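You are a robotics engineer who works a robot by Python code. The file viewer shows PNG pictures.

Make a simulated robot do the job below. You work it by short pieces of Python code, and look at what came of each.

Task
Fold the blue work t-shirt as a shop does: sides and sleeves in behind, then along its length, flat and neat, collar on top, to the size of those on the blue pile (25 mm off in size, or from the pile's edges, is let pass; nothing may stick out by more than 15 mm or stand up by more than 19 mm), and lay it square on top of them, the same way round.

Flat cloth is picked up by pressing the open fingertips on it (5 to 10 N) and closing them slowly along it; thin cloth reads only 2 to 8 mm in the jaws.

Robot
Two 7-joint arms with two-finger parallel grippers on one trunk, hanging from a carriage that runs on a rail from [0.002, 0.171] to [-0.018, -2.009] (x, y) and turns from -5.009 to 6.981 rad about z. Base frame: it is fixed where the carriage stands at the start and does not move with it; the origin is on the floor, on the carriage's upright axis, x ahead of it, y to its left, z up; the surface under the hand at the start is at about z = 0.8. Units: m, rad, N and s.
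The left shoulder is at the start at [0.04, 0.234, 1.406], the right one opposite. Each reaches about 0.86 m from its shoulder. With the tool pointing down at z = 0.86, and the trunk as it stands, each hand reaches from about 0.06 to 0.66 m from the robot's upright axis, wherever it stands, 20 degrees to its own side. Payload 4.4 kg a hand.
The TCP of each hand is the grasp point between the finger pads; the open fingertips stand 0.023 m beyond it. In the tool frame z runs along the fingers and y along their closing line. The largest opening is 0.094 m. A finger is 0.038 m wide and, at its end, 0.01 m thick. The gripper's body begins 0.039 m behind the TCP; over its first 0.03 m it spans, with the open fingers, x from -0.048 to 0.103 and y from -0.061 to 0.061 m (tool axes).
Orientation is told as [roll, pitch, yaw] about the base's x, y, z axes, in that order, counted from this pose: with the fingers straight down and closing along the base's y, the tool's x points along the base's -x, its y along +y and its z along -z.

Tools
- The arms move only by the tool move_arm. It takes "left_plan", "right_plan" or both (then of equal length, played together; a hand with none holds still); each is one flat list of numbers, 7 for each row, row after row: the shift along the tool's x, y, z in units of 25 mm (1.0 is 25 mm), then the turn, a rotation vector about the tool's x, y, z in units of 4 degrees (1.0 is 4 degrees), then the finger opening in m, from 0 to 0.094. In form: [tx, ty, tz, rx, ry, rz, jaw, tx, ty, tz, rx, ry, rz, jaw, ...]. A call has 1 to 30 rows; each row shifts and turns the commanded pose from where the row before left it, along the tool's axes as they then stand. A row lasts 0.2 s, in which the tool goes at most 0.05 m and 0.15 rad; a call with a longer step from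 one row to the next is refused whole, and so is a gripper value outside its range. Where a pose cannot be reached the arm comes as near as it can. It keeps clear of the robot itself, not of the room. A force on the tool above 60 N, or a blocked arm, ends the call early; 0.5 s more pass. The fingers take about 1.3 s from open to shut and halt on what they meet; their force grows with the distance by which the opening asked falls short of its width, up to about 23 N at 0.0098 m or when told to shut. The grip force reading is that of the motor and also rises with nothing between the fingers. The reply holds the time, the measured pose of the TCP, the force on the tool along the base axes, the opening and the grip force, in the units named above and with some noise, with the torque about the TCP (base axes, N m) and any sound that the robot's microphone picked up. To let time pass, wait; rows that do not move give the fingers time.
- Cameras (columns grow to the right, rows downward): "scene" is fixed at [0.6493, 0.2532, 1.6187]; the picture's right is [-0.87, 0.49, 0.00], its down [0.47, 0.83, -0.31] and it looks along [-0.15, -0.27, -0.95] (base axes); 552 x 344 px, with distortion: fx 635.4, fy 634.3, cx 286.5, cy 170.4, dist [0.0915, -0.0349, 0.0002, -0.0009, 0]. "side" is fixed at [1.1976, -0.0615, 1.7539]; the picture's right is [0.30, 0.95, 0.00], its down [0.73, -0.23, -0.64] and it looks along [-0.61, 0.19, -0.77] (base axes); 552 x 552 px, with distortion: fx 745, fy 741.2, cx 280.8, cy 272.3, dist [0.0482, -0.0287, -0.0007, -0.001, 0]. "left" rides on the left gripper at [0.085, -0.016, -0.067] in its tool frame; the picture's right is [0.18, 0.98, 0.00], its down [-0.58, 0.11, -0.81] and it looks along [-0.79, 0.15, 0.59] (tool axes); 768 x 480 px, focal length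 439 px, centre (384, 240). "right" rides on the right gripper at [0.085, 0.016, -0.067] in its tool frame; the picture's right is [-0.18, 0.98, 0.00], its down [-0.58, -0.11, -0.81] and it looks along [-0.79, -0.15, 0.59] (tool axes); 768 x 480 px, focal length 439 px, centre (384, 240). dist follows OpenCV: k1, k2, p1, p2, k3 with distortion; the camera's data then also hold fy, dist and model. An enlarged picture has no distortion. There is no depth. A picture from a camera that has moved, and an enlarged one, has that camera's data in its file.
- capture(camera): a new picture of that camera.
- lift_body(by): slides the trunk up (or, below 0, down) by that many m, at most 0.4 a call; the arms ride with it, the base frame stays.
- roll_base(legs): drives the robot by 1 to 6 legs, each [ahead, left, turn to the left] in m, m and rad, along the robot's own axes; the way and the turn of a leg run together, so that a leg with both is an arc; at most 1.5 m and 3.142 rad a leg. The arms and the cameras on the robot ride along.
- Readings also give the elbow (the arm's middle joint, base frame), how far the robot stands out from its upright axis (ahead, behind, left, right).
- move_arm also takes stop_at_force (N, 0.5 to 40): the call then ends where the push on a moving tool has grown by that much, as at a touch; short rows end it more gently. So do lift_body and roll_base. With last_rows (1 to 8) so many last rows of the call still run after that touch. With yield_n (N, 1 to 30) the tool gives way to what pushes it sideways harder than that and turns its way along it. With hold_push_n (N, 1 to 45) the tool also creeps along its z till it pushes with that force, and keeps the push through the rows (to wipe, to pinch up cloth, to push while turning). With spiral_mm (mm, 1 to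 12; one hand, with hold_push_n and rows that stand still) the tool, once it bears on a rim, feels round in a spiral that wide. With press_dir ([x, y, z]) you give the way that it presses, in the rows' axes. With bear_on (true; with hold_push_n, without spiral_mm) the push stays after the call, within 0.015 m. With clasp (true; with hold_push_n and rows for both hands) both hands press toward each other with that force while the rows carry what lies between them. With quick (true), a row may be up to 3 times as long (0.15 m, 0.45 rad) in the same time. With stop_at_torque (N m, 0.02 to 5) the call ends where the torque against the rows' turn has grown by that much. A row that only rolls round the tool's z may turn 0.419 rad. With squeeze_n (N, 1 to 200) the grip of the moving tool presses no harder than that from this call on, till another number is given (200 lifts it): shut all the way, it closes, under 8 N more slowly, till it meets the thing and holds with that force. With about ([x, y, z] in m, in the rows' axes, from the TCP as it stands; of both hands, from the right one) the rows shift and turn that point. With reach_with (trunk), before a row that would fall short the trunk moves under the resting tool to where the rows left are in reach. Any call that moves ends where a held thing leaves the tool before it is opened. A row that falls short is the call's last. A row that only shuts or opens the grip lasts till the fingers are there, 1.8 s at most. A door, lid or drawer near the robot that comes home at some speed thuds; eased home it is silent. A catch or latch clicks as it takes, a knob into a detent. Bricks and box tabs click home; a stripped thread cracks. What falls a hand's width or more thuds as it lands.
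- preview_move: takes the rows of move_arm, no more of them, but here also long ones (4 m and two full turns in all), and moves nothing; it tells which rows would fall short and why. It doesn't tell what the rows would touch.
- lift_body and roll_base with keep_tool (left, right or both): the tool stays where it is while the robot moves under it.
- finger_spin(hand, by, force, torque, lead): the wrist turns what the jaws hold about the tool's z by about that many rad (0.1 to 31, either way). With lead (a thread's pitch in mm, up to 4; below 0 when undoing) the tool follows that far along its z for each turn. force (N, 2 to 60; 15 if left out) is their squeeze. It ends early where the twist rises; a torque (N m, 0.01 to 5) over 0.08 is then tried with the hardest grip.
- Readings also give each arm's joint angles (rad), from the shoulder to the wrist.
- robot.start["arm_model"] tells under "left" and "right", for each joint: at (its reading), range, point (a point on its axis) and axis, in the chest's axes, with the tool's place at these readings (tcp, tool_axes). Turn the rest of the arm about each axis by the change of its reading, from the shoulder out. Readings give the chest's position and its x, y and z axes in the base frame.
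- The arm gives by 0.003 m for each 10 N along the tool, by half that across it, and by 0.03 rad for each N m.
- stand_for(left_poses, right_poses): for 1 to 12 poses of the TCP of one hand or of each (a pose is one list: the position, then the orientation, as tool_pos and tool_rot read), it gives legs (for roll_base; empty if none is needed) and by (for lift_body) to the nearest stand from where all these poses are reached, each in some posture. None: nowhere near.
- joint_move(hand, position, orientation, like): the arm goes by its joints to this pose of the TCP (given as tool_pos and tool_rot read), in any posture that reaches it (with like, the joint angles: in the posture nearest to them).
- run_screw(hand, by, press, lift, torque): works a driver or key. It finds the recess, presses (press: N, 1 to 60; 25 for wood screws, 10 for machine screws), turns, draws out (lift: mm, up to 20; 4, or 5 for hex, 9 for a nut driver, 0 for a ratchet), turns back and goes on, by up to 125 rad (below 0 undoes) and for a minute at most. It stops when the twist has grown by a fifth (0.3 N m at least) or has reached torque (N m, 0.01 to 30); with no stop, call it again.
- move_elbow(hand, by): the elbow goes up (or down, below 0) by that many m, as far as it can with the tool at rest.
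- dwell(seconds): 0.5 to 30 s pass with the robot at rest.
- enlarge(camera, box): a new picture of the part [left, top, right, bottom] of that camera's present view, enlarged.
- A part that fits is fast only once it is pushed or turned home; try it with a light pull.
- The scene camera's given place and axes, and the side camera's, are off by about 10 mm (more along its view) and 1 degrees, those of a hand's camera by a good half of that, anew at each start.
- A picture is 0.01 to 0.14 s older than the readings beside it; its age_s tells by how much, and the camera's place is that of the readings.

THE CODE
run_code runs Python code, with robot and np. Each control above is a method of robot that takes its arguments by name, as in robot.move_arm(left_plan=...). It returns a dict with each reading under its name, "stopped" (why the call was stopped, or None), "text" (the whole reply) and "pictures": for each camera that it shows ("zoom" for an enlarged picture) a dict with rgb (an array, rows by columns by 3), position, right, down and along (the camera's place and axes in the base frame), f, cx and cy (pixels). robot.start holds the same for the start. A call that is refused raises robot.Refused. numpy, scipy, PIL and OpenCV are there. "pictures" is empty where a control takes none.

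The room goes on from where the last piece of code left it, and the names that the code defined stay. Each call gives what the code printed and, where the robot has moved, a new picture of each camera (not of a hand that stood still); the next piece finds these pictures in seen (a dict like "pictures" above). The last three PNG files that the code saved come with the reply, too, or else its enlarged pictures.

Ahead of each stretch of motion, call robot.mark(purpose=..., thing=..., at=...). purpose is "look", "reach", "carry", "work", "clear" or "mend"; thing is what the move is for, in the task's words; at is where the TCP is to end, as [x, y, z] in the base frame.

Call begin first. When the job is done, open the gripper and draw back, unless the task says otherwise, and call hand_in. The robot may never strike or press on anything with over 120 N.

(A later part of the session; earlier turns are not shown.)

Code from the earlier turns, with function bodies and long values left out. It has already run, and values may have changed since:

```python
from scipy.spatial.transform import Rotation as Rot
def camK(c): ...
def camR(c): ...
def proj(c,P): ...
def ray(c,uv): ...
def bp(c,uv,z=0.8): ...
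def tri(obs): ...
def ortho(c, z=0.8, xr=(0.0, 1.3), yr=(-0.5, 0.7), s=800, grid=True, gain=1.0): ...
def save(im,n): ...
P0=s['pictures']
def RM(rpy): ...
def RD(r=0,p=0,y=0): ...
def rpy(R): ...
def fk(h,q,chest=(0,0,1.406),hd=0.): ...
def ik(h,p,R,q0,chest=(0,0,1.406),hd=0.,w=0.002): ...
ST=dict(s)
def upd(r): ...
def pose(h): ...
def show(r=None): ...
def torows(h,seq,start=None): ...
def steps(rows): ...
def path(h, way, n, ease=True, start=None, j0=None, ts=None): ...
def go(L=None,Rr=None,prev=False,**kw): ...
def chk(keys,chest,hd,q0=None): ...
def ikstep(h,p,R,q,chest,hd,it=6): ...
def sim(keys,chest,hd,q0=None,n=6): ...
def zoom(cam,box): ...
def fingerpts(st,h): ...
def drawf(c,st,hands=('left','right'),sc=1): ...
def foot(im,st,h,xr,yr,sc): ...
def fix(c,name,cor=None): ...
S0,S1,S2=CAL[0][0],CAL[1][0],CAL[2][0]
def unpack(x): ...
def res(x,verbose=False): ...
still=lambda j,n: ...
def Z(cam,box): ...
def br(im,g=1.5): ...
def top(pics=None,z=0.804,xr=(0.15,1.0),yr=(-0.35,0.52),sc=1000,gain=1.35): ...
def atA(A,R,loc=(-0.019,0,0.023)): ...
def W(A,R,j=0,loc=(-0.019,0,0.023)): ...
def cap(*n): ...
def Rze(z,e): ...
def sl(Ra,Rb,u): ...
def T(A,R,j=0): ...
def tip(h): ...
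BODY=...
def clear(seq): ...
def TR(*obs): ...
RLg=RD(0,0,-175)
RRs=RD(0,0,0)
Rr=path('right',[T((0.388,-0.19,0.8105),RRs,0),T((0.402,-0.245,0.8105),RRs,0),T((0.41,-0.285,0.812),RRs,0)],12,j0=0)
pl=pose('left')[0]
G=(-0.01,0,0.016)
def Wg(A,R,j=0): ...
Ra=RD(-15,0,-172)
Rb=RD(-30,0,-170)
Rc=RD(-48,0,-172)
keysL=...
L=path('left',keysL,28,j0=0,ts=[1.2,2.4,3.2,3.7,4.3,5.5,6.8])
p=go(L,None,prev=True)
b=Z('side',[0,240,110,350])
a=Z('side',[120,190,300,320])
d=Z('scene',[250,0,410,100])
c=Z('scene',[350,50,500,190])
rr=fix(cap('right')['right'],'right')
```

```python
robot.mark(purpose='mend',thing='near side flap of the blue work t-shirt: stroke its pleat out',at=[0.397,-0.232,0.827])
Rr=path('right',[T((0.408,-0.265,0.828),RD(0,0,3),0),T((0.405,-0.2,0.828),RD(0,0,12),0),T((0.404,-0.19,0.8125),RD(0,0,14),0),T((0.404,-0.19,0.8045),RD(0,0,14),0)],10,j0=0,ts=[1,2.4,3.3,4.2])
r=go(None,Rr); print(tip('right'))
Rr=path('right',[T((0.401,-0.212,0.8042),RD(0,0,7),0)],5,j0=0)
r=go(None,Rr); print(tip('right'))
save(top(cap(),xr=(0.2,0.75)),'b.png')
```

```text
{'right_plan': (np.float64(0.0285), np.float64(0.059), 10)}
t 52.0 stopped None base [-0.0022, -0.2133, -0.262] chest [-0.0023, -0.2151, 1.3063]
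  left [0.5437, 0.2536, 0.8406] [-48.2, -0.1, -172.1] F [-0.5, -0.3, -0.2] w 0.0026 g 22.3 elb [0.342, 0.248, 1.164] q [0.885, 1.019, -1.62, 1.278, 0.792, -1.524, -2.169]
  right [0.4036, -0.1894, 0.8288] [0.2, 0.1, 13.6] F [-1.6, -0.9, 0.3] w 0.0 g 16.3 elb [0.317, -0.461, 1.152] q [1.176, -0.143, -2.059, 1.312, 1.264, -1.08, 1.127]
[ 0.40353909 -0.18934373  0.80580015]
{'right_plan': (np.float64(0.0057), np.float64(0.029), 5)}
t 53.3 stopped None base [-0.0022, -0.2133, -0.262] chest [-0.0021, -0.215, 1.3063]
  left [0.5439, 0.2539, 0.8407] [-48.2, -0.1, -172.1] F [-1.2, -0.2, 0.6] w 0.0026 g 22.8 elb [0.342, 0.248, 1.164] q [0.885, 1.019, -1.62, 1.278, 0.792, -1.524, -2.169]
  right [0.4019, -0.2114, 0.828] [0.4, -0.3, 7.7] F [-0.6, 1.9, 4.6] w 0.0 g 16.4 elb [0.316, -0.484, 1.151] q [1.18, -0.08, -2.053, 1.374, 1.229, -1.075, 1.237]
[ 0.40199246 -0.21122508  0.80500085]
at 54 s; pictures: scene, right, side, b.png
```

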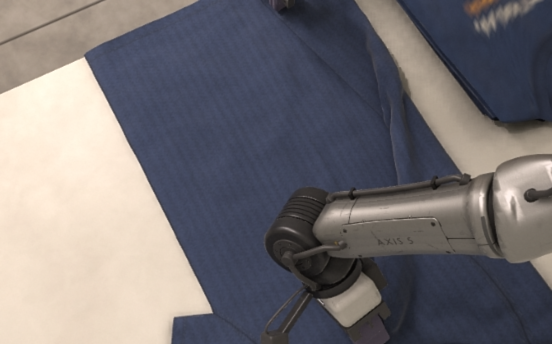

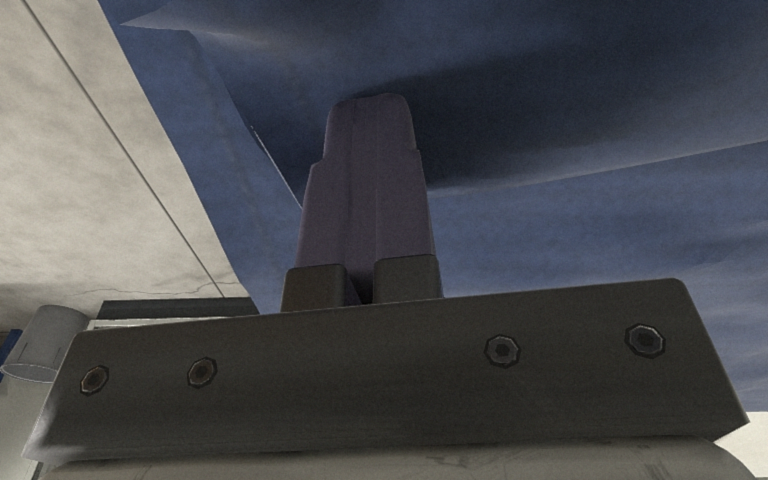

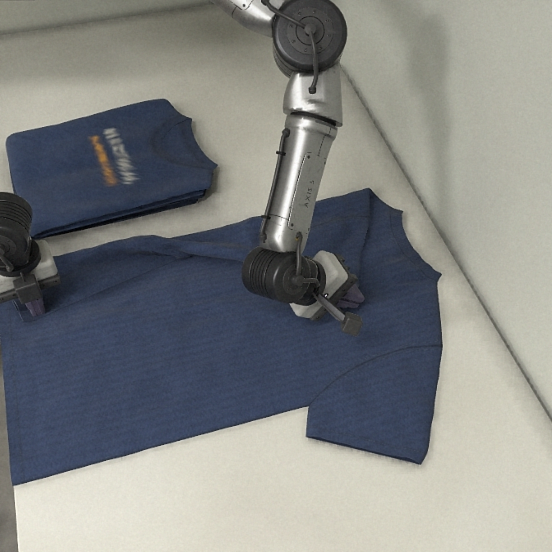

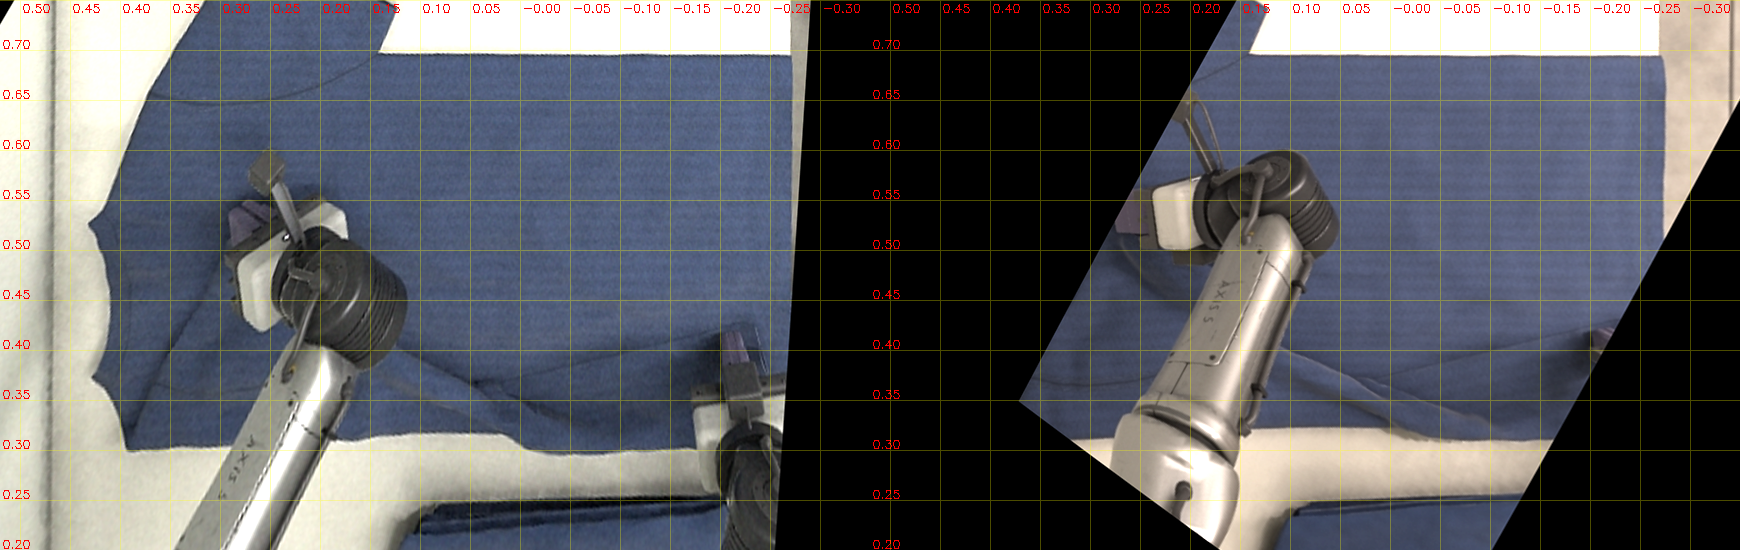

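```python
for i in range(3):
    r=upd(robot.move_arm(right_plan=[0,0,-0.04,0,0,0,0]+[0,0,0,0,0,0,0]*2)); print(tip('right').round(4),ST['right_force'])
```

```text
[ 0.4019 -0.2112  0.8053] [-0.5, 1.1, 2.3]
[ 0.4017 -0.2118  0.8058] [-1.1, 0.4, 0.3]
[ 0.4014 -0.2123  0.8064] [-1.0, 0.1, -0.2]
at 56 s; pictures: scene, side
```

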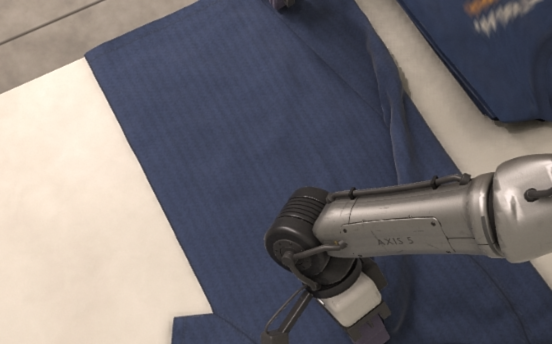

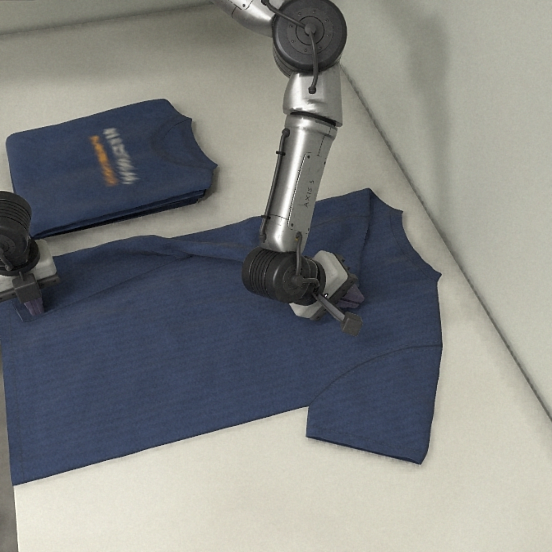

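```python
t0=tip('right')
Rr=path('right',[T(t0+np.array([-0.002,-0.018,0.0]),RD(0,0,4),0)],5,j0=0)
r=go(None,Rr); print(tip('right'))
save(top(cap(),xr=(0.2,0.75)),'b.png')
```

```text
{'right_plan': (np.float64(0.0045), np.float64(0.016), 5)}
t 57.4 stopped None base [-0.0022, -0.2133, -0.262] chest [-0.0023, -0.2149, 1.3063]
  left [0.5436, 0.2539, 0.8407] [-48.2, -0.1, -172.1] F [-1.0, -0.3, -0.2] w 0.0026 g 22.8 elb [0.342, 0.248, 1.164] q [0.885, 1.019, -1.62, 1.278, 0.792, -1.524, -2.169]
  right [0.3997, -0.2308, 0.8298] [-0.3, 0.1, 3.5] F [-0.7, -1.1, -1.3] w 0.0 g 16.7 elb [0.316, -0.5, 1.157] q [1.197, -0.04, -2.063, 1.417, 1.229, -1.077, 1.312]
[ 0.3996611  -0.23091759  0.80680033]
at 58 s; pictures: scene, right, side, b.png
```

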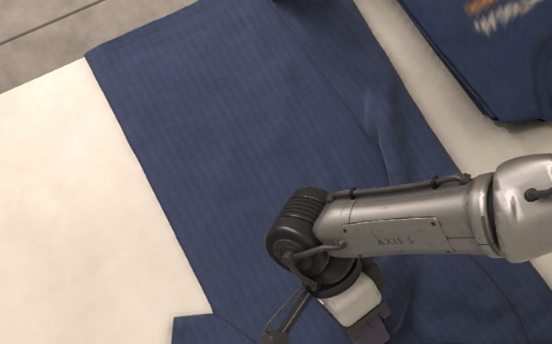

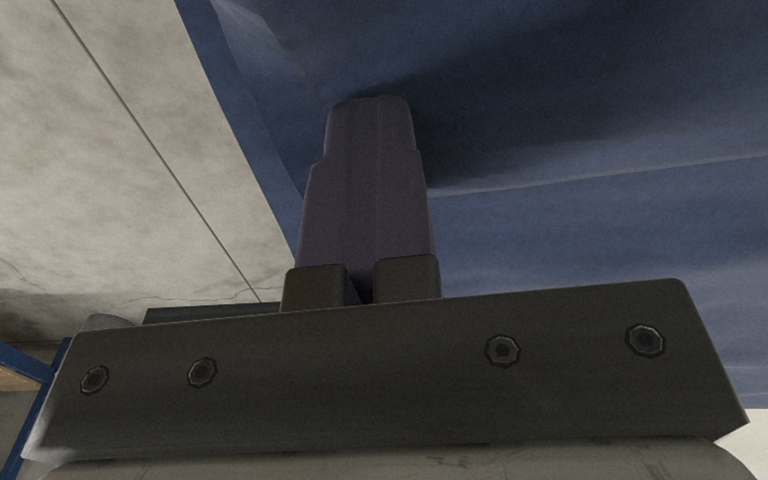

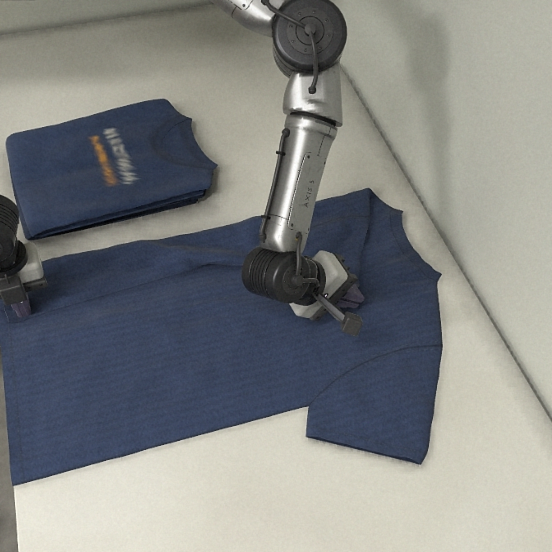

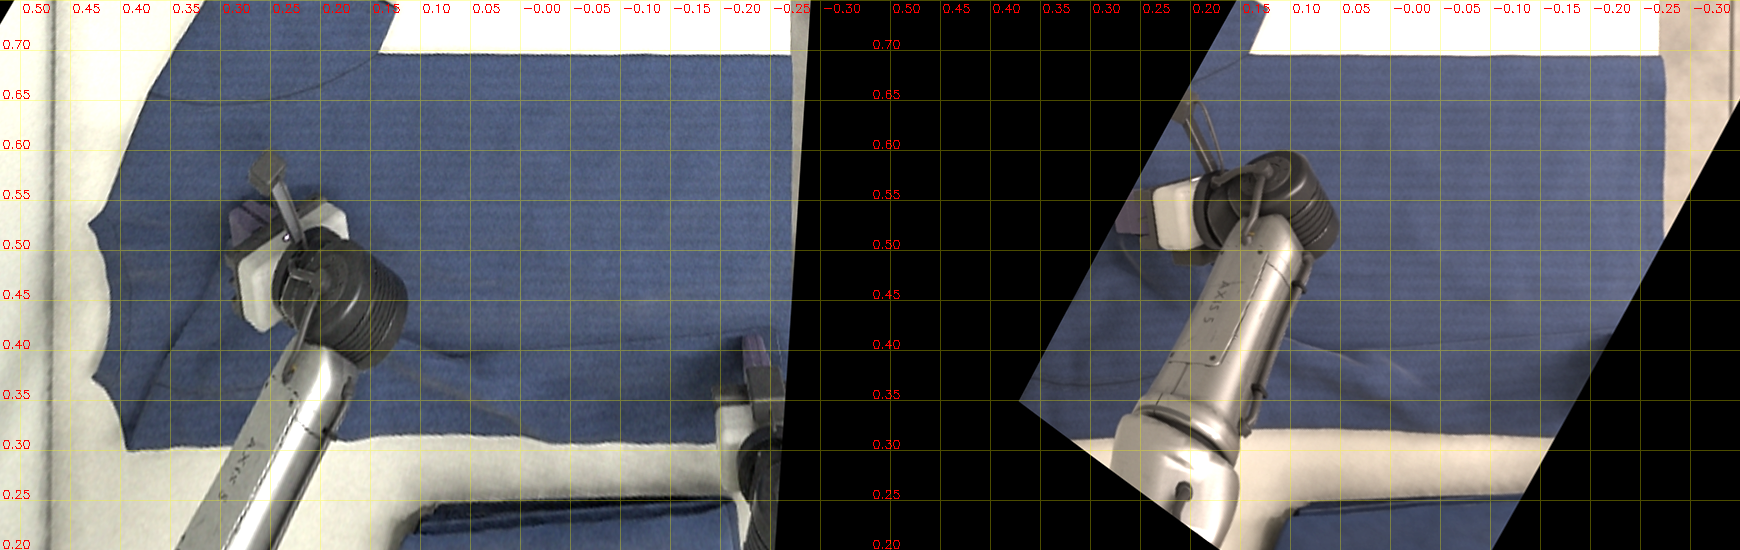

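```python
t0=tip('right')
Rr=path('right',[T(t0+np.array([0.0,-0.021,-0.0002]),RD(0,0,0),0)],5,j0=0)
r=go(None,Rr); print(tip('right'))
save(top(cap(),xr=(0.2,0.75)),'b.png')
```

```text
{'right_plan': (np.float64(0.0053), np.float64(0.015), 5)}
t 59.2 stopped None base [-0.0022, -0.2133, -0.262] chest [-0.0023, -0.2151, 1.3063]
  left [0.5436, 0.2536, 0.8406] [-48.2, -0.1, -172.1] F [-0.1, -0.5, -0.6] w 0.0026 g 23.1 elb [0.342, 0.248, 1.164] q [0.885, 1.019, -1.62, 1.278, 0.792, -1.524, -2.169]
  right [0.3997, -0.2511, 0.8297] [-0.1, 0.1, 0.2] F [-1.4, 0.1, -0.4] w 0.0 g 16.6 elb [0.313, -0.519, 1.157] q [1.201, 0.012, -2.058, 1.454, 1.215, -1.072, 1.358]
[ 0.39965414 -0.25114614  0.80670009]
at 59 s; pictures: scene, right, side, b.png
```

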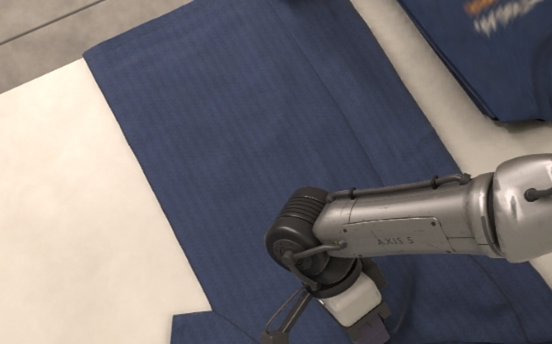

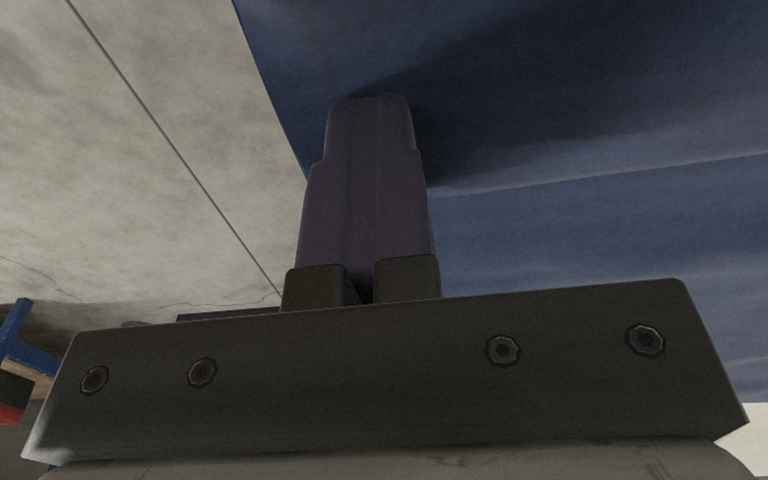

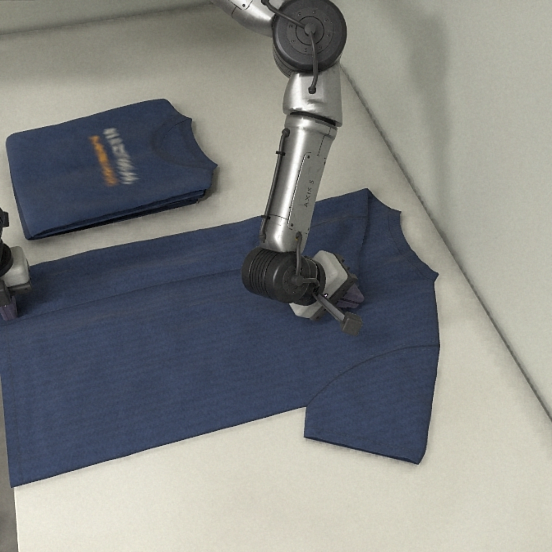

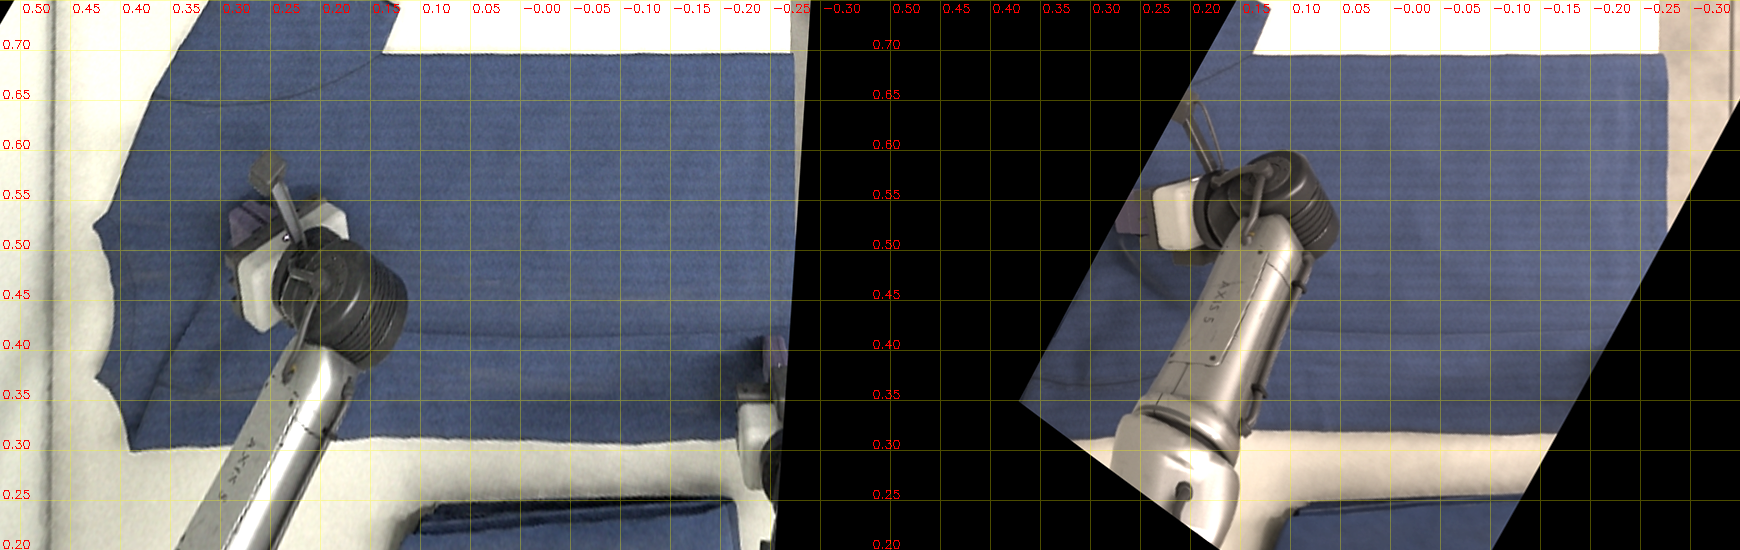

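```python
robot.mark(purpose='clear',thing='near sleeve of the blue work t-shirt',at=[0.66,0.25,0.90])
L=path('left',[Wg((0.541,0.255,0.825),Rc)],3,j0=0)
L+=[(L[-1][0],Rc,0.018)]*2
L+=path('left',[Wg((0.575,0.25,0.832),RD(-44,0,-172),0.022),Wg((0.68,0.25,0.885),RD(-10,15,-168),0.03)],9,start=L[-1][:2],j0=0.018,ts=[1,2.5])
t0=tip('right')
Rr=path('right',[T(t0+np.array([0,0,0.012]),RD(),0),T((0.44,-0.225,0.828),RD(),0.02),T((0.475,-0.205,0.822),RD(),0.04),T((0.475,-0.205,0.809),RD(),0.04)],14,j0=0,ts=[1,2,3,4])
print(clear(L));print(clear(Rr))
r=go(L,Rr)
a=Z('side',[240,170,400,330]);c=Z('scene',[335,200,552,344])
save(np.hstack([ortho(a,0.81,(0.28,0.6),(0.08,0.45),2000,gain=1.8),ortho(c,0.81,(0.28,0.6),(0.08,0.45),2000,gain=1.8)]),'d.png')
```

```text
body z 0.822 finger z 0.806 wrist z 0.879 ymax 0.296
body z 0.871 finger z 0.809 wrist z 0.929 ymax -0.140
{'left_plan': (np.float64(0.0258), np.float64(0.149), 14), 'right_plan': (np.float64(0.0206), np.float64(0.001), 14)}
t 62.4 stopped None base [-0.0022, -0.2133, -0.262] chest [-0.0023, -0.2151, 1.3073]
  left [0.6864, 0.2476, 0.9038] [-9.9, 15.0, -167.8] F [1.0, 0.9, 0.3] w 0.0286 g 0.1 elb [0.354, 0.248, 1.188] q [0.958, 1.031, -1.319, 1.011, 1.145, -1.028, -2.536]
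  right [0.4746, -0.2054, 0.8317] [0.0, -0.2, -0.1] F [-0.3, -1.4, -1.6] w 0.0403 g 0.0 elb [0.316, -0.446, 1.149] q [1.155, -0.18, -1.981, 1.04, 1.349, -1.093, 1.098]
at 62 s; pictures: scene, right, left, side, d.png
```

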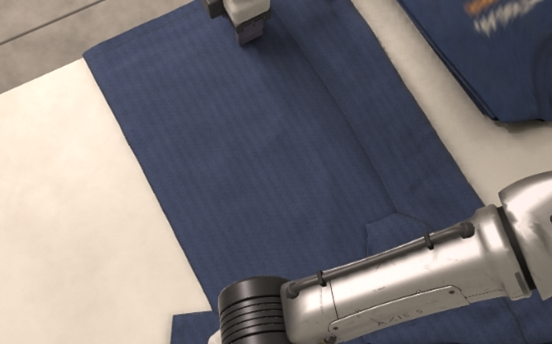

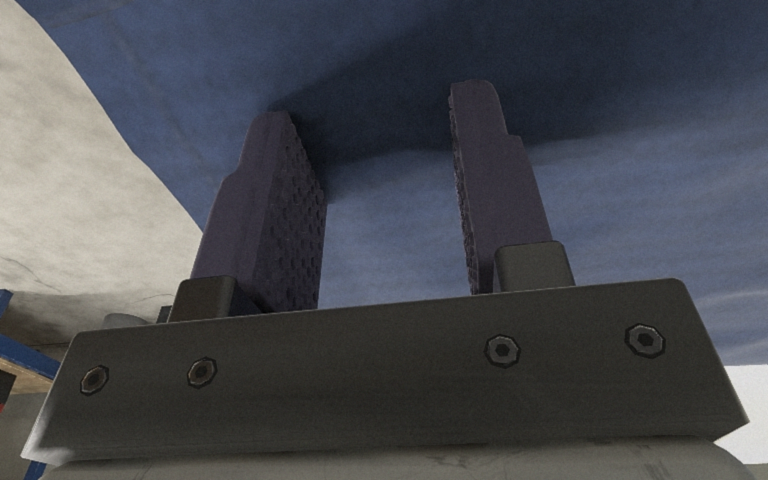

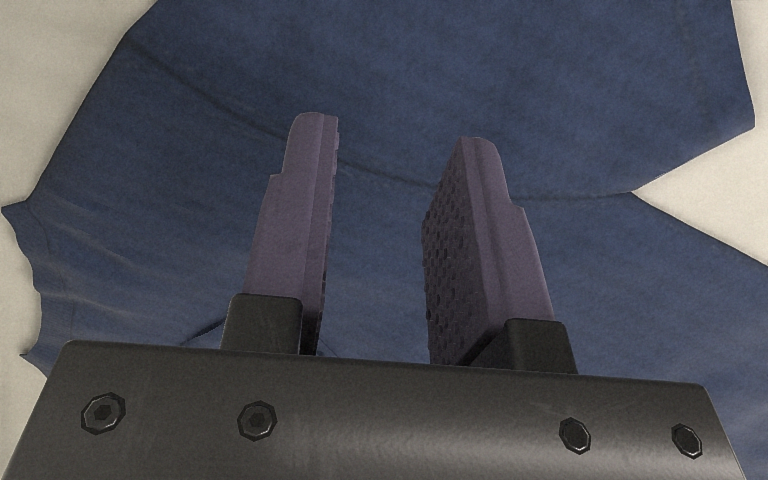

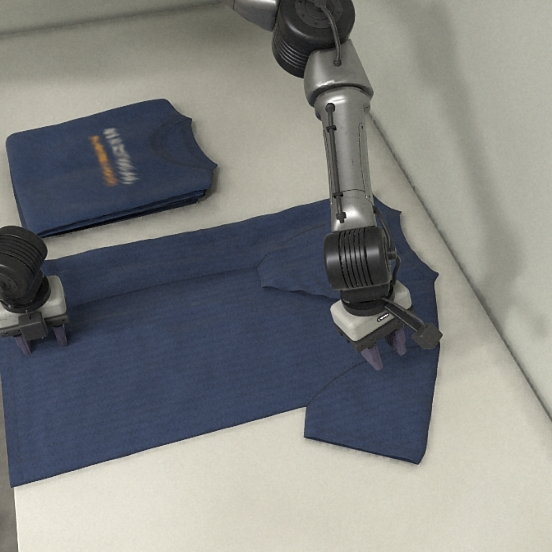

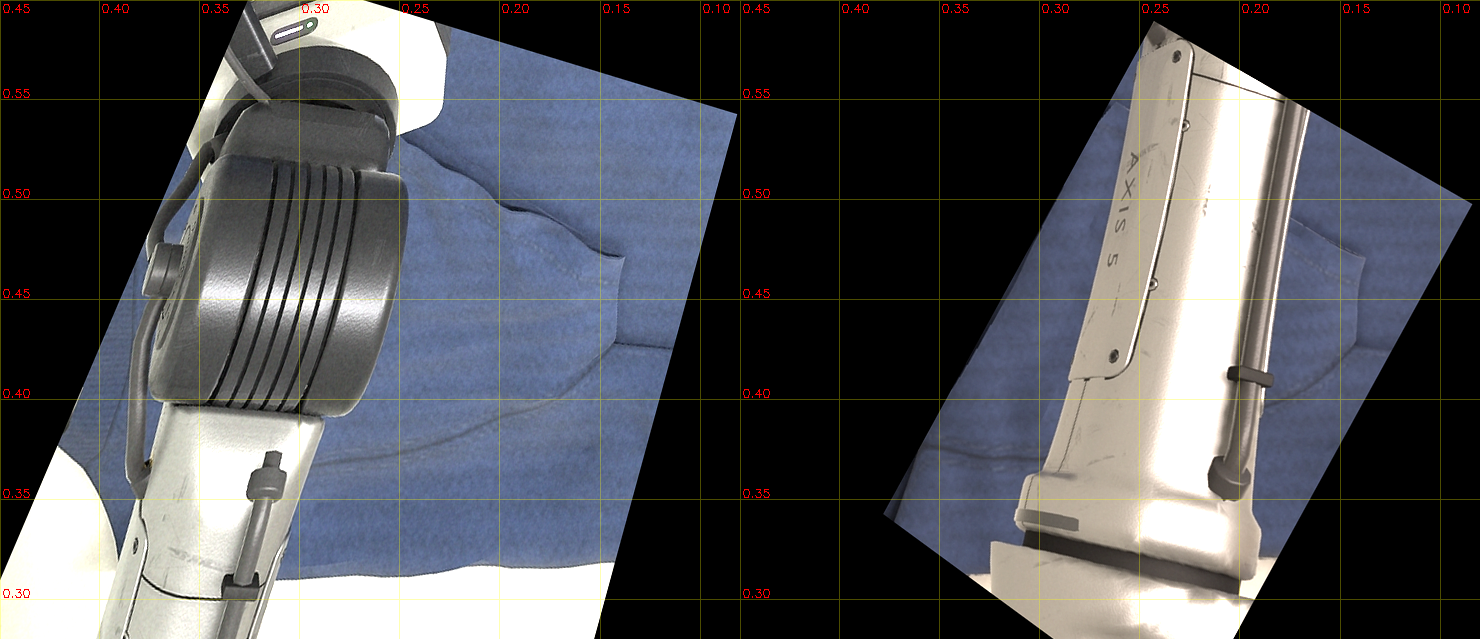

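```python
def handcam(h,p,R):
    sg=1 if h=='right' else -1
    c0=P0[h]; p0=np.array(S0[h+'_tool_pos']);Ra=RM(S0[h+'_tool_rot']); D=R@Ra.T
    d=dict(c0); d['position']=np.array(p)+D@(np.array(c0['position'])-p0)
    for k in('right','down','along'): d[k]=D@np.array(c0[k])
    return fix(d,h)
hc=handcam('right',[0.4275,-0.3285,0.9022],RD(-57.3,-7.3,-161.3))
for uv in((75,295),(160,292),(175,318),(0,355)):
    v=ray(hc,uv)[0]; print(uv,[(hc['position']+v*t).round(3).tolist() for t in(0.45,0.55,0.65)])
cs=fix(seen['side'],'side');cc=fix(seen['scene'],'scene')
print('table edge',bp(cs,[(15,490),(17,550)],0.8005).round(4),bp(cc,[(1,92),(80,59)],0.8005).round(4))
print('corner',TR((cs,(10.5,486)),(cc,(82,54))))
print(bp(cs,[(419,463),(304,437),(305,406),(438,274),(400,211)],0.804).round(3))
```

```text
(75, 295) [[0.194, -0.142, 1.114], [0.119, -0.093, 1.158], [0.044, -0.043, 1.202]]
(160, 292) [[0.157, -0.166, 1.069], [0.074, -0.122, 1.103], [-0.009, -0.078, 1.137]]
(175, 318) [[0.146, -0.191, 1.073], [0.061, -0.153, 1.108], [-0.024, -0.114, 1.143]]
(0, 355) [[0.218, -0.163, 1.168], [0.148, -0.118, 1.224], [0.079, -0.073, 1.28]]
table edge [[ 0.7003 -0.269   0.8005]
 [ 0.7816 -0.2725  0.8005]] [[ 0.8171 -0.2733  0.8005]
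 [ 0.7015 -0.2694  0.8005]]
corner ([0.6954, -0.2729, 0.8049], [[0.3, 0.2], [-0.0, -0.3]])
[[0.825 0.258 0.804]
 [0.742 0.12  0.804]
 [0.696 0.137 0.804]
 [0.525 0.426 0.804]
 [0.372 0.424 0.804]]
at 62 s; pictures: none, as the robot has not moved
```

```python
def Rzy(z,y):
    z=np.array(z,float);z/=np.linalg.norm(z);y=np.array(y,float);y=y-z*(z@y);y/=np.linalg.norm(y)
    return np.c_[np.cross(y,z),y,z]
def hz(psi,th): psi,th=np.radians([psi,th]); return np.array([np.sin(psi)*np.cos(th),np.cos(psi)*np.cos(th),-np.sin(th)])
def rollz(R,deg): return R@Rot.from_euler('z',deg,degrees=True).as_matrix()
tc=np.array([0.516,0.857,0]);nc=np.array([0.857,-0.516,0]);UP=np.array([0,0,1.])
a_=np.radians(35)
RLp=Rzy(tc*np.sin(a_)-UP*np.cos(a_),nc)
RLe=Rzy((0.19,0.79,-0.58),(0.6,0.37,0.707))
CORN=(-0.018,0,0.022)
RRp=Rzy(hz(40,12),(0,0,-1)); print('x_t',RRp[:,0].round(2))
RRe=Rzy(hz(-15,15),(0,0,1)); RRm=Rzy(hz(15,15),(1,0,0)); print(RRm[:,0].round(2),RRe[:,0].round(2))
keys={'left':[W((0.75,0.23,0.86),RLp,0,CORN),W((0.792,0.234,0.803),RLp,0,CORN),T((0.586,0.24,1.0),sl(RLp,RLe,.5)),T((0.39,0.24,0.83),RLe)],
'right':[T((0.55,-0.28,0.88),sl(RD(),RRp,.5)),T((0.66,-0.31,0.81),RRp),T((0.685,-0.283,0.803),RRp),T((0.586,-0.28,0.885),RRm),T((0.50,-0.28,0.82),RRe)]}
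for hd,zc in((-23,1.13),):
    print(hd,zc);sim(keys,(-0.002,-0.215,zc),np.radians(hd),n=10)
print(robot.stand_for(left_poses=[list(keys['left'][1][0])+list(rpy(RLp))],right_poses=[list(keys['right'][2][0])+list(rpy(RRp))])['text'])
```

```text
x_t [ 0.77 -0.64  0.  ]
[0.   0.27 0.96] [-0.97 -0.26  0.  ]
-23 1.13
  l [0.751 0.232 0.888] [   0.   35. -121.] err 0.000 0.00 max 0.000 q [ 1.12  1.22 -1.24  1.22  0.84 -1.36 -1.62] elb [0.39 0.24 1.07] ymax 0.24
  l [0.793 0.236 0.831] [   0.   35. -121.] err 0.000 0.00 max 0.000 q [ 1.1   1.03 -1.25  0.86  0.83 -1.19 -1.72] elb [0.43 0.19 1.04] ymax 0.24
  l [0.579 0.225 1.016] [ 29.  38. -73.] err 0.000 0.00 max 0.000 q [ 1.12  1.65 -1.15  2.03  0.81 -1.79 -0.74] elb [0.28 0.33 1.14] ymax 0.33
  l [0.386 0.222 0.843] [ 51.  24. -32.] err 0.000 0.00 max 0.000 q [ 0.82  1.69 -1.66  2.39  0.52 -1.83  0.63] elb [0.26 0.34 1.14] ymax 0.34
  r [ 0.534 -0.283  0.896] [-39. -28.  70.] err 0.000 0.00 max 0.000 q [ 1.73 -0.02 -2.1   1.7   0.67 -0.86  0.82] elb [ 0.3  -0.56  1.17] ymax -0.50
  r [ 0.646 -0.327  0.815] [-78.   0. 140.] err 0.000 0.00 max 0.000 q [ 0.92 -0.   -1.12  0.86 -0.95  0.51  0.09] elb [ 0.24 -0.54  0.91] ymax -0.54
  r [ 0.671 -0.3    0.808] [-78.   0. 140.] err 0.000 0.00 max 0.000 q [ 0.95 -0.17 -1.04  0.57 -0.91  0.6  -0.07] elb [ 0.26 -0.48  0.93] ymax -0.48
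  r [ 0.58  -0.301  0.891] [ 14.  74. -90.] err 0.000 0.00 max 0.000 q [ 0.94  0.06 -1.01  1.11 -1.18  0.95 -1.32] elb [ 0.23 -0.57  0.92] ymax -0.49
  r [ 0.506 -0.301  0.826] [75.  0. 15.] err 0.015 0.11 max 0.015 q [ 0.74 -0.07 -0.67  0.98 -1.45  1.63 -3.  ] elb [ 0.21 -0.51  0.87] ymax -0.51
legs: []
by: -0.3
at 62 s; pictures: scene, side
```

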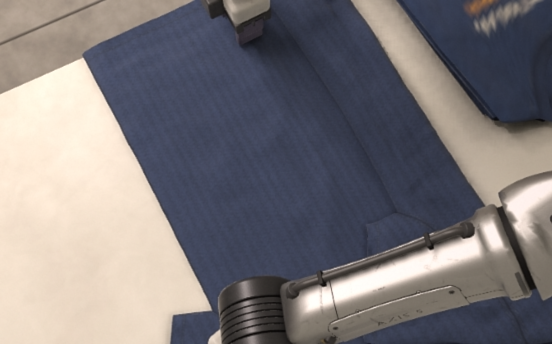

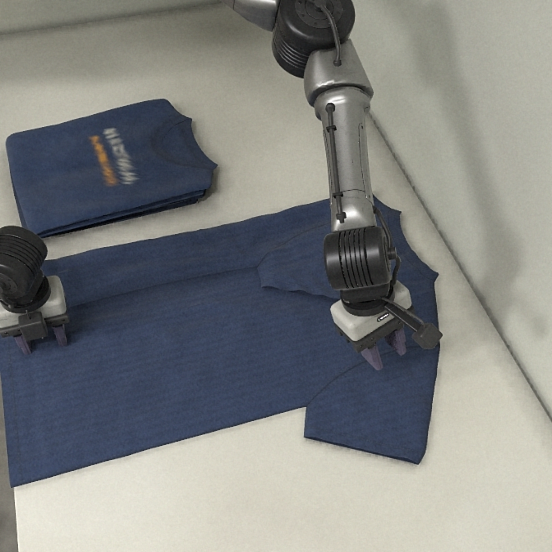

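```python
robot.mark(purpose='work',thing='blue work t-shirt: slide its hem over the table edge',at=[0.475,-0.224,0.825])
Rr=path('right',[T((0.475,-0.2055,0.8012),RD(),0.04)],3,j0=0.04)
Rr+=path('right',[T((0.475,-0.2245,0.8012),RD(),0.04)],4,start=Rr[-1][:2],j0=0.04)
Rr+=[Rr[-1]]
Rr+=path('right',[T((0.475,-0.2245,0.82),RD(),0.042),T((0.50,-0.25,0.865),RD(0,-5,10),0.05)],6,start=Rr[-1][:2],j0=0.04)
r=go(None,Rr)
pc=cap(); save(top(pc,xr=(0.2,0.9)),'b.png')
```

```text
{'right_plan': (np.float64(0.0154), np.float64(0.051), 14)}
t 65.7 stopped None base [-0.0022, -0.2133, -0.262] chest [-0.0023, -0.2151, 1.3067]
  left [0.686, 0.2479, 0.9031] [-10.1, 15.0, -167.9] F [1.1, -1.2, -0.6] w 0.0286 g 0.1 elb [0.354, 0.248, 1.188] q [0.958, 1.033, -1.321, 1.012, 1.141, -1.028, -2.534]
  right [0.498, -0.2504, 0.8885] [-0.1, -5.0, 10.1] F [-0.3, -1.7, -2.9] w 0.0484 g 0.1 elb [0.3299, -0.503, 1.193] q [1.293, -0.038, -1.963, 1.257, 1.323, -1.082, 0.984]
at 66 s; pictures: scene, right, side, b.png
```

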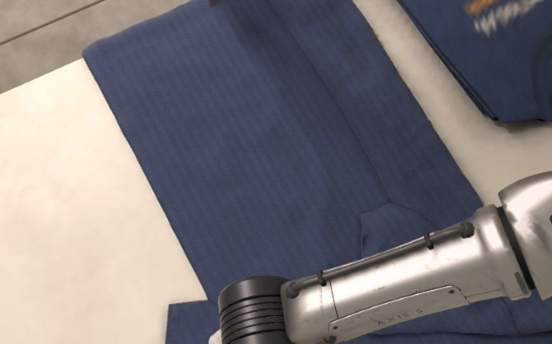

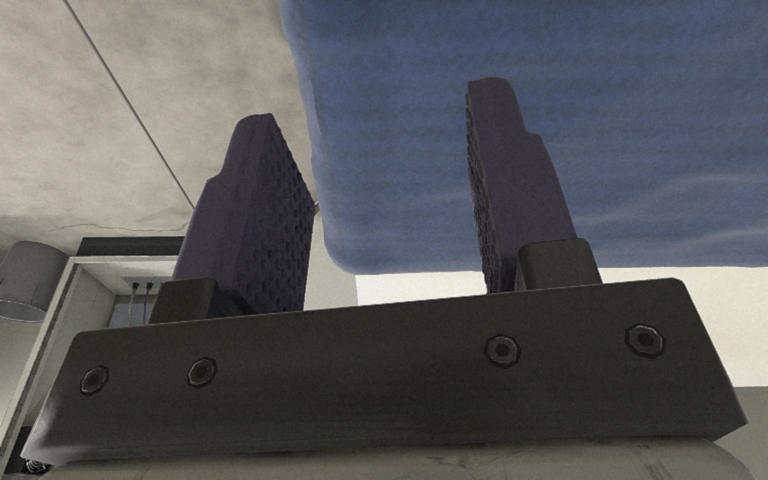

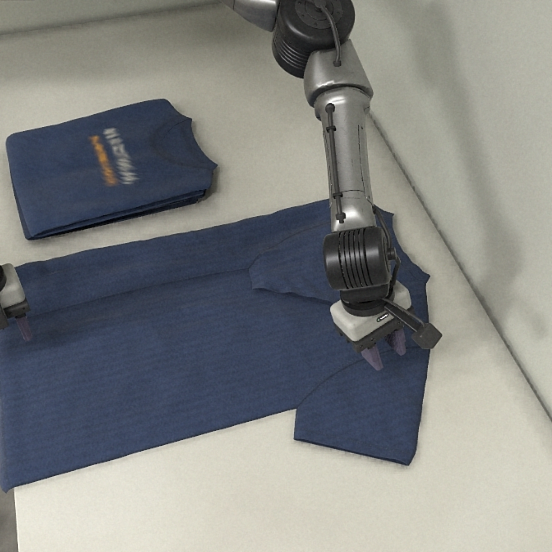

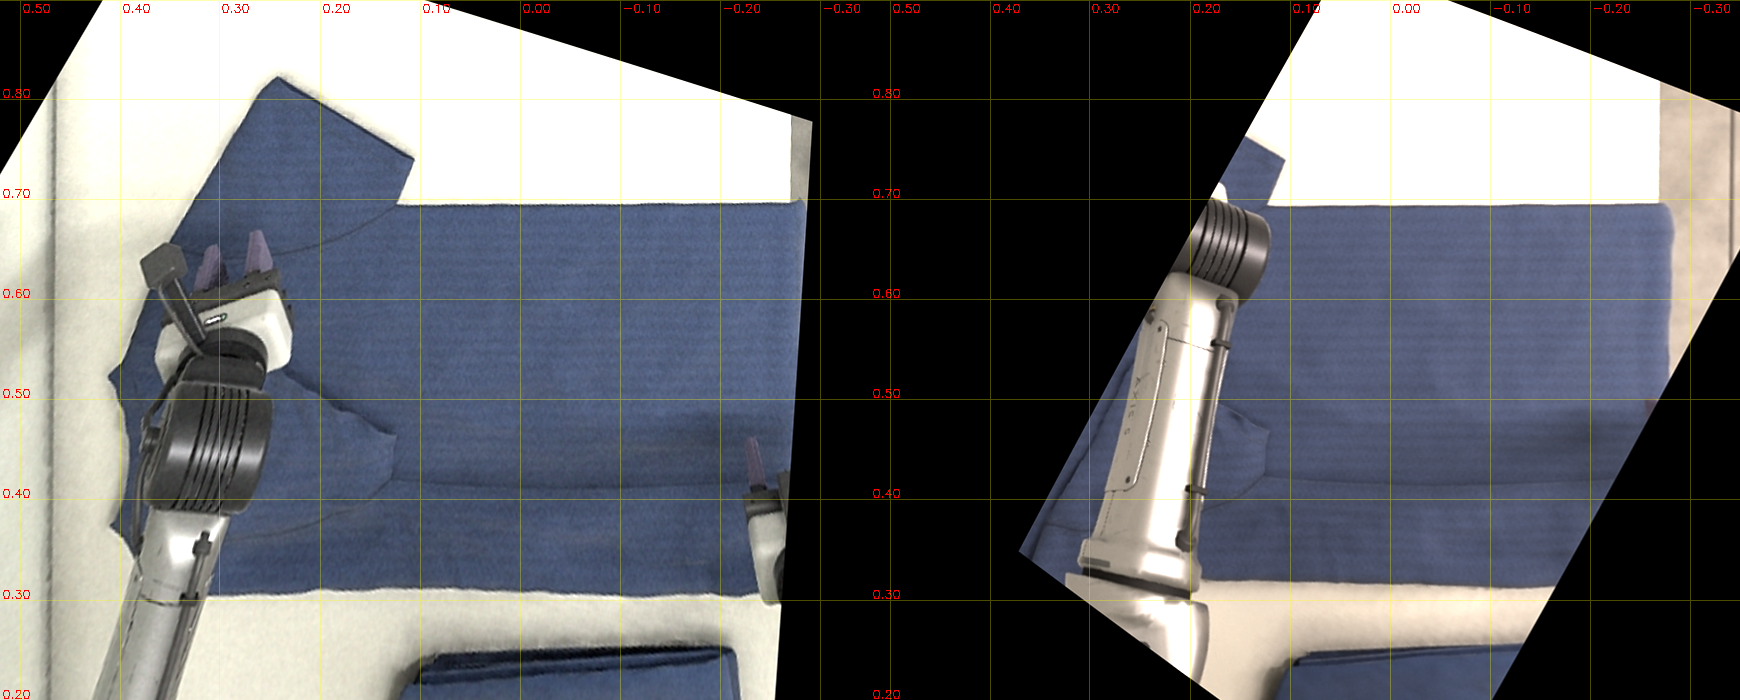

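```python
robot.mark(purpose='reach',thing='far sleeve tip and far hem corner of the blue work t-shirt',at=[0.79,0.236,0.83])
e=Z('side',[380,420,440,480]); f=Z('side',[0,455,50,505]); g=Z('scene',[65,20,135,70])
r=upd(robot.lift_body(by=-0.18,keep_tool='both')); show(r)
save(br(np.hstack([e['rgb'],f['rgb']]),1.5),'a.png'); save(br(g['rgb'],1.3),'c.png')
```

```text
t 69.0 stopped None base [-0.0022, -0.2133, -0.262] chest [-0.0021, -0.2151, 1.1256]
  left [0.6859, 0.2481, 0.9039] [-10.1, 15.1, -167.9] F [0.6, 0.4, 0.7] w 0.0286 g 0.1 elb [0.334, 0.289, 1.0821] q [1.237, 1.215, -1.292, 1.299, 1.178, -1.382, -2.534]
  right [0.498, -0.2503, 0.8893] [-0.1, -5.0, 10.0] F [-2.0, -0.4, -4.1] w 0.0484 g 0.2 elb [0.341, -0.537, 1.126] q [1.592, 0.044, -1.812, 1.52, 1.527, -1.29, 1.049]
at 69 s; pictures: scene, side, a.png, c.png
```

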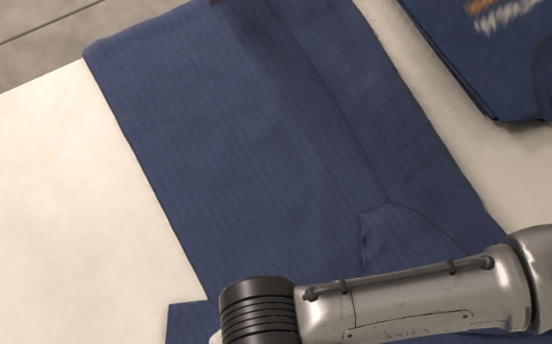

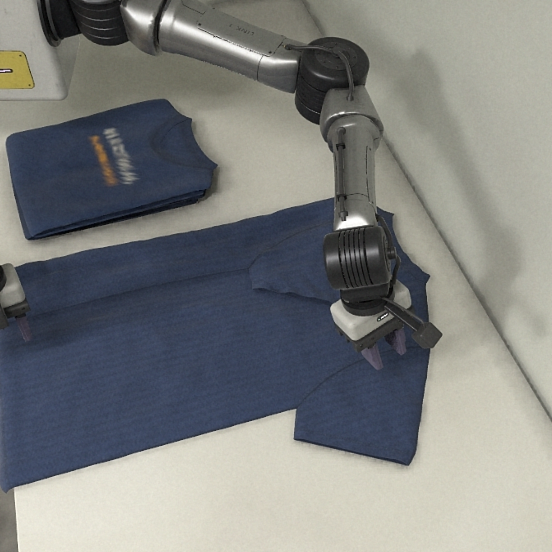

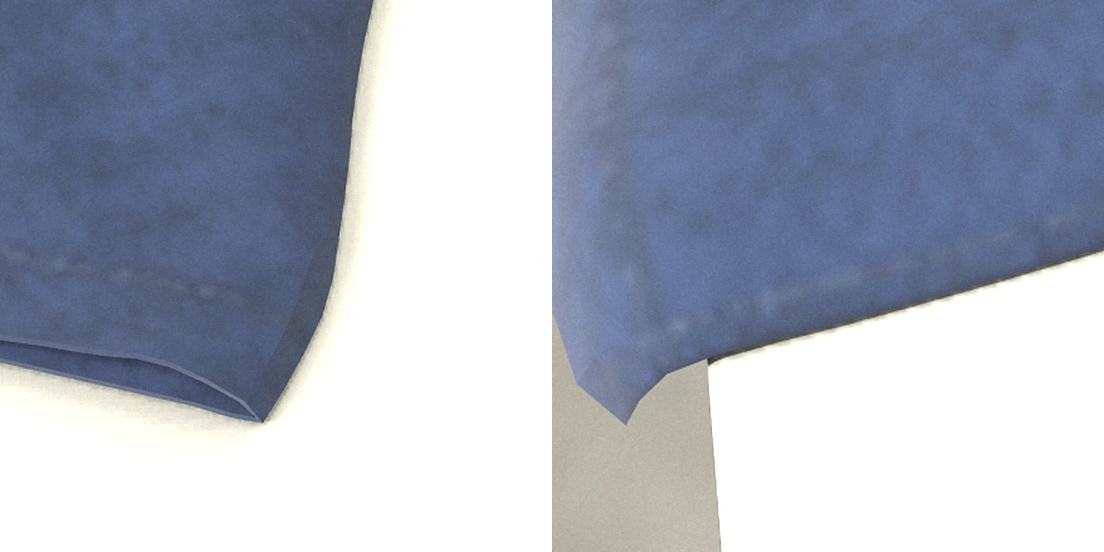

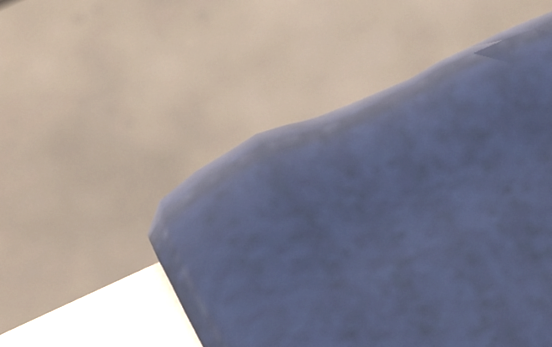

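```python
def bpx(c,uv,ax,val):
    v=ray(c,uv);p=np.array(c['position']);return p+v*((val-p[ax])/v[:,ax])[:,None]
print('corner',bpx(f,[(74,424),(25,383),(115,373)],0,0.695).round(4),'edge',bp(f,[(157,364),(168,550)],0.8005).round(4),bp(g,[(160,263),(0,335)],0.8005).round(4))
print('tip',bp(e,[(263,423),(0,362),(322,315),(373,0)],0.8025).round(4))
TIPF=bp(e,[(263,423)],0.8025)[0]
cpt=TIPF-0.024*tc-0.025*nc; cpt[2]=0.8025; print(cpt)
RRp=Rzy(hz(40,3),(0,0,-1))
FC=(-0.019,0,0.023)
L=path('left',[W(cpt+np.array([-0.02,0,0.04]),sl(pose('left')[1],RLp,.8),0.03,CORN),W(cpt+np.array([0,0,0.012]),RLp,0.03,CORN)],22,ts=[2,3])
Rr=path('right',[T((0.585,-0.315,0.86),sl(pose('right')[1],RRp,.5),0.055),W((0.645,-0.312,0.815),sl(pose('right')[1],RRp,.88),0.06,FC),W((0.662,-0.298,0.803),RRp,0.06,FC)],22,ts=[1.5,2.6,3.1])
print(clear(L));print(clear(Rr))
p=go(L,Rr,prev=True)
```

```text
corner [[ 0.695  -0.2833  0.7869]
 [ 0.695  -0.2854  0.8004]
 [ 0.695  -0.2758  0.7968]] edge [[ 0.6973 -0.27    0.8005]
 [ 0.7214 -0.2707  0.8005]] [[ 0.6971 -0.2688  0.8005]
 [ 0.7327 -0.2695  0.8005]]
tip [[0.8244 0.2432 0.8025]
 [0.8038 0.2094 0.8025]
 [0.811  0.2586 0.8025]
 [0.7647 0.2877 0.8025]]
[0.79058109 0.23550034 0.8025    ]
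body z 0.847 finger z 0.813 wrist z 0.911 ymax 0.303
body z 0.753 finger z 0.761 wrist z 0.748 ymax -0.191
{'left_plan': (np.float64(0.0079), np.float64(0.057), 22), 'right_plan': (np.float64(0.0172), np.float64(0.15), 22)}
every row is in reach
at 69 s; pictures: scene, side
```

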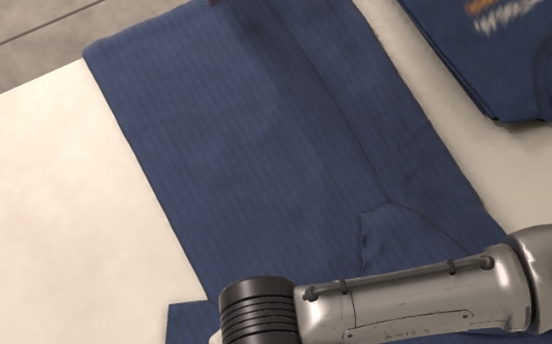

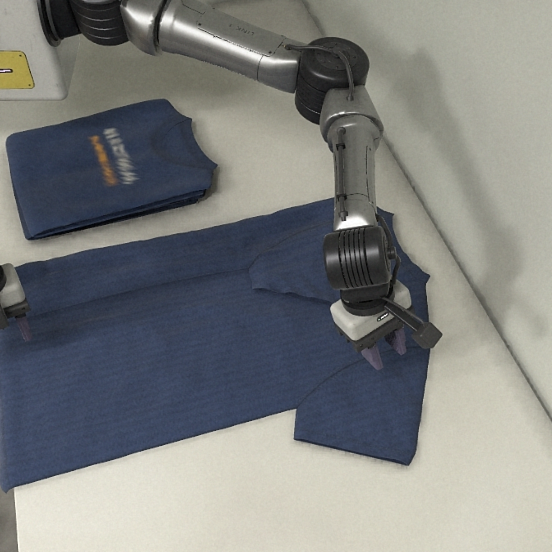

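```python
def handpts(p,R,j):
    F=np.array([[x,sg*(j/2+y),z] for sg in(-1,1) for x in(-.019,.019) for y,z in((0,.023),(.01,.023),(.013,0),(.015,-.025),(.017,-.045))])
    ang=np.linspace(0,2*np.pi,12,endpoint=False)
    Wr=np.array([[.05*np.cos(a),.05*np.sin(a),-.11] for a in ang]+[[.062*np.cos(a),.062*np.sin(a),z] for a in ang for z in(-.14,-.19)])
    return p+F@R.T,p+np.r_[BODY,Wr]@R.T
def dbox(P,lo,hi):
    d=np.maximum(np.array(lo)-P,P-np.array(hi)); return np.where((d>0).any(1),np.linalg.norm(np.maximum(d,0),axis=1),d.max(1)).min()
TB=((-2,-0.269,0.3),(1.12,0.47,0.8005)); PB=((-0.04,-0.23,0.8),(0.28,0.14,0.842))
def clear(seq):
    m=np.array([[dbox(F,*TB),dbox(B,*TB),dbox(np.r_[F,B],*PB),0.472-np.r_[F,B][:,1].max()] for F,B in (handpts(*q) for q in seq)])
    return 'table: finger %.3f body %.3f | pile %.3f | wall %.3f'%tuple(m.min(0))+' rows %s'%m.argmin(0)
L=path('left',[W(cpt+np.array([-0.02,0,0.04]),sl(pose('left')[1],RLp,.8),0.03,CORN),W(cpt+np.array([0,0,0.012]),RLp,0.03,CORN)],23,ts=[2,3])
Rr=path('right',[T((0.585,-0.315,0.86),sl(pose('right')[1],RRp,.5),0.055),W((0.645,-0.312,0.815),sl(pose('right')[1],RRp,.88),0.06,FC),W((0.662,-0.298,0.803),RRp,0.06,FC)],23,ts=[1.5,2.6,3.1])
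print(clear(L));print(clear(Rr))
r=go(L,Rr)
```

```text
table: finger 0.013 body 0.047 | pile 0.372 | wall 0.169 rows [22 22  0 16]
table: finger 0.030 body 0.052 | pile 0.135 | wall 0.667 rows [22 14  1  0]
{'left_plan': (np.float64(0.0076), np.float64(0.054), 23), 'right_plan': (np.float64(0.0163), np.float64(0.143), 23)}
t 74.3 stopped None base [-0.0022, -0.2133, -0.262] chest [-0.0023, -0.2149, 1.1253]
  left [0.7912, 0.237, 0.8418] [0.0, 35.1, -121.4] F [-0.6, -2.3, 0.0] w 0.0286 g 0.1 elb [0.422, 0.168, 1.036] q [1.22, 0.796, -1.292, 0.681, 0.796, -1.192, -1.817]
  right [0.6617, -0.3264, 0.8034] [-87.5, 0.0, 140.4] F [-7.3, -3.1, -3.5] w 0.0603 g 0.2 elb [0.241, -0.507, 0.865] q [0.74, 0.007, -0.656, 0.857, -1.108, 0.667, -0.077]
at 74 s; pictures: scene, right, left, side
```

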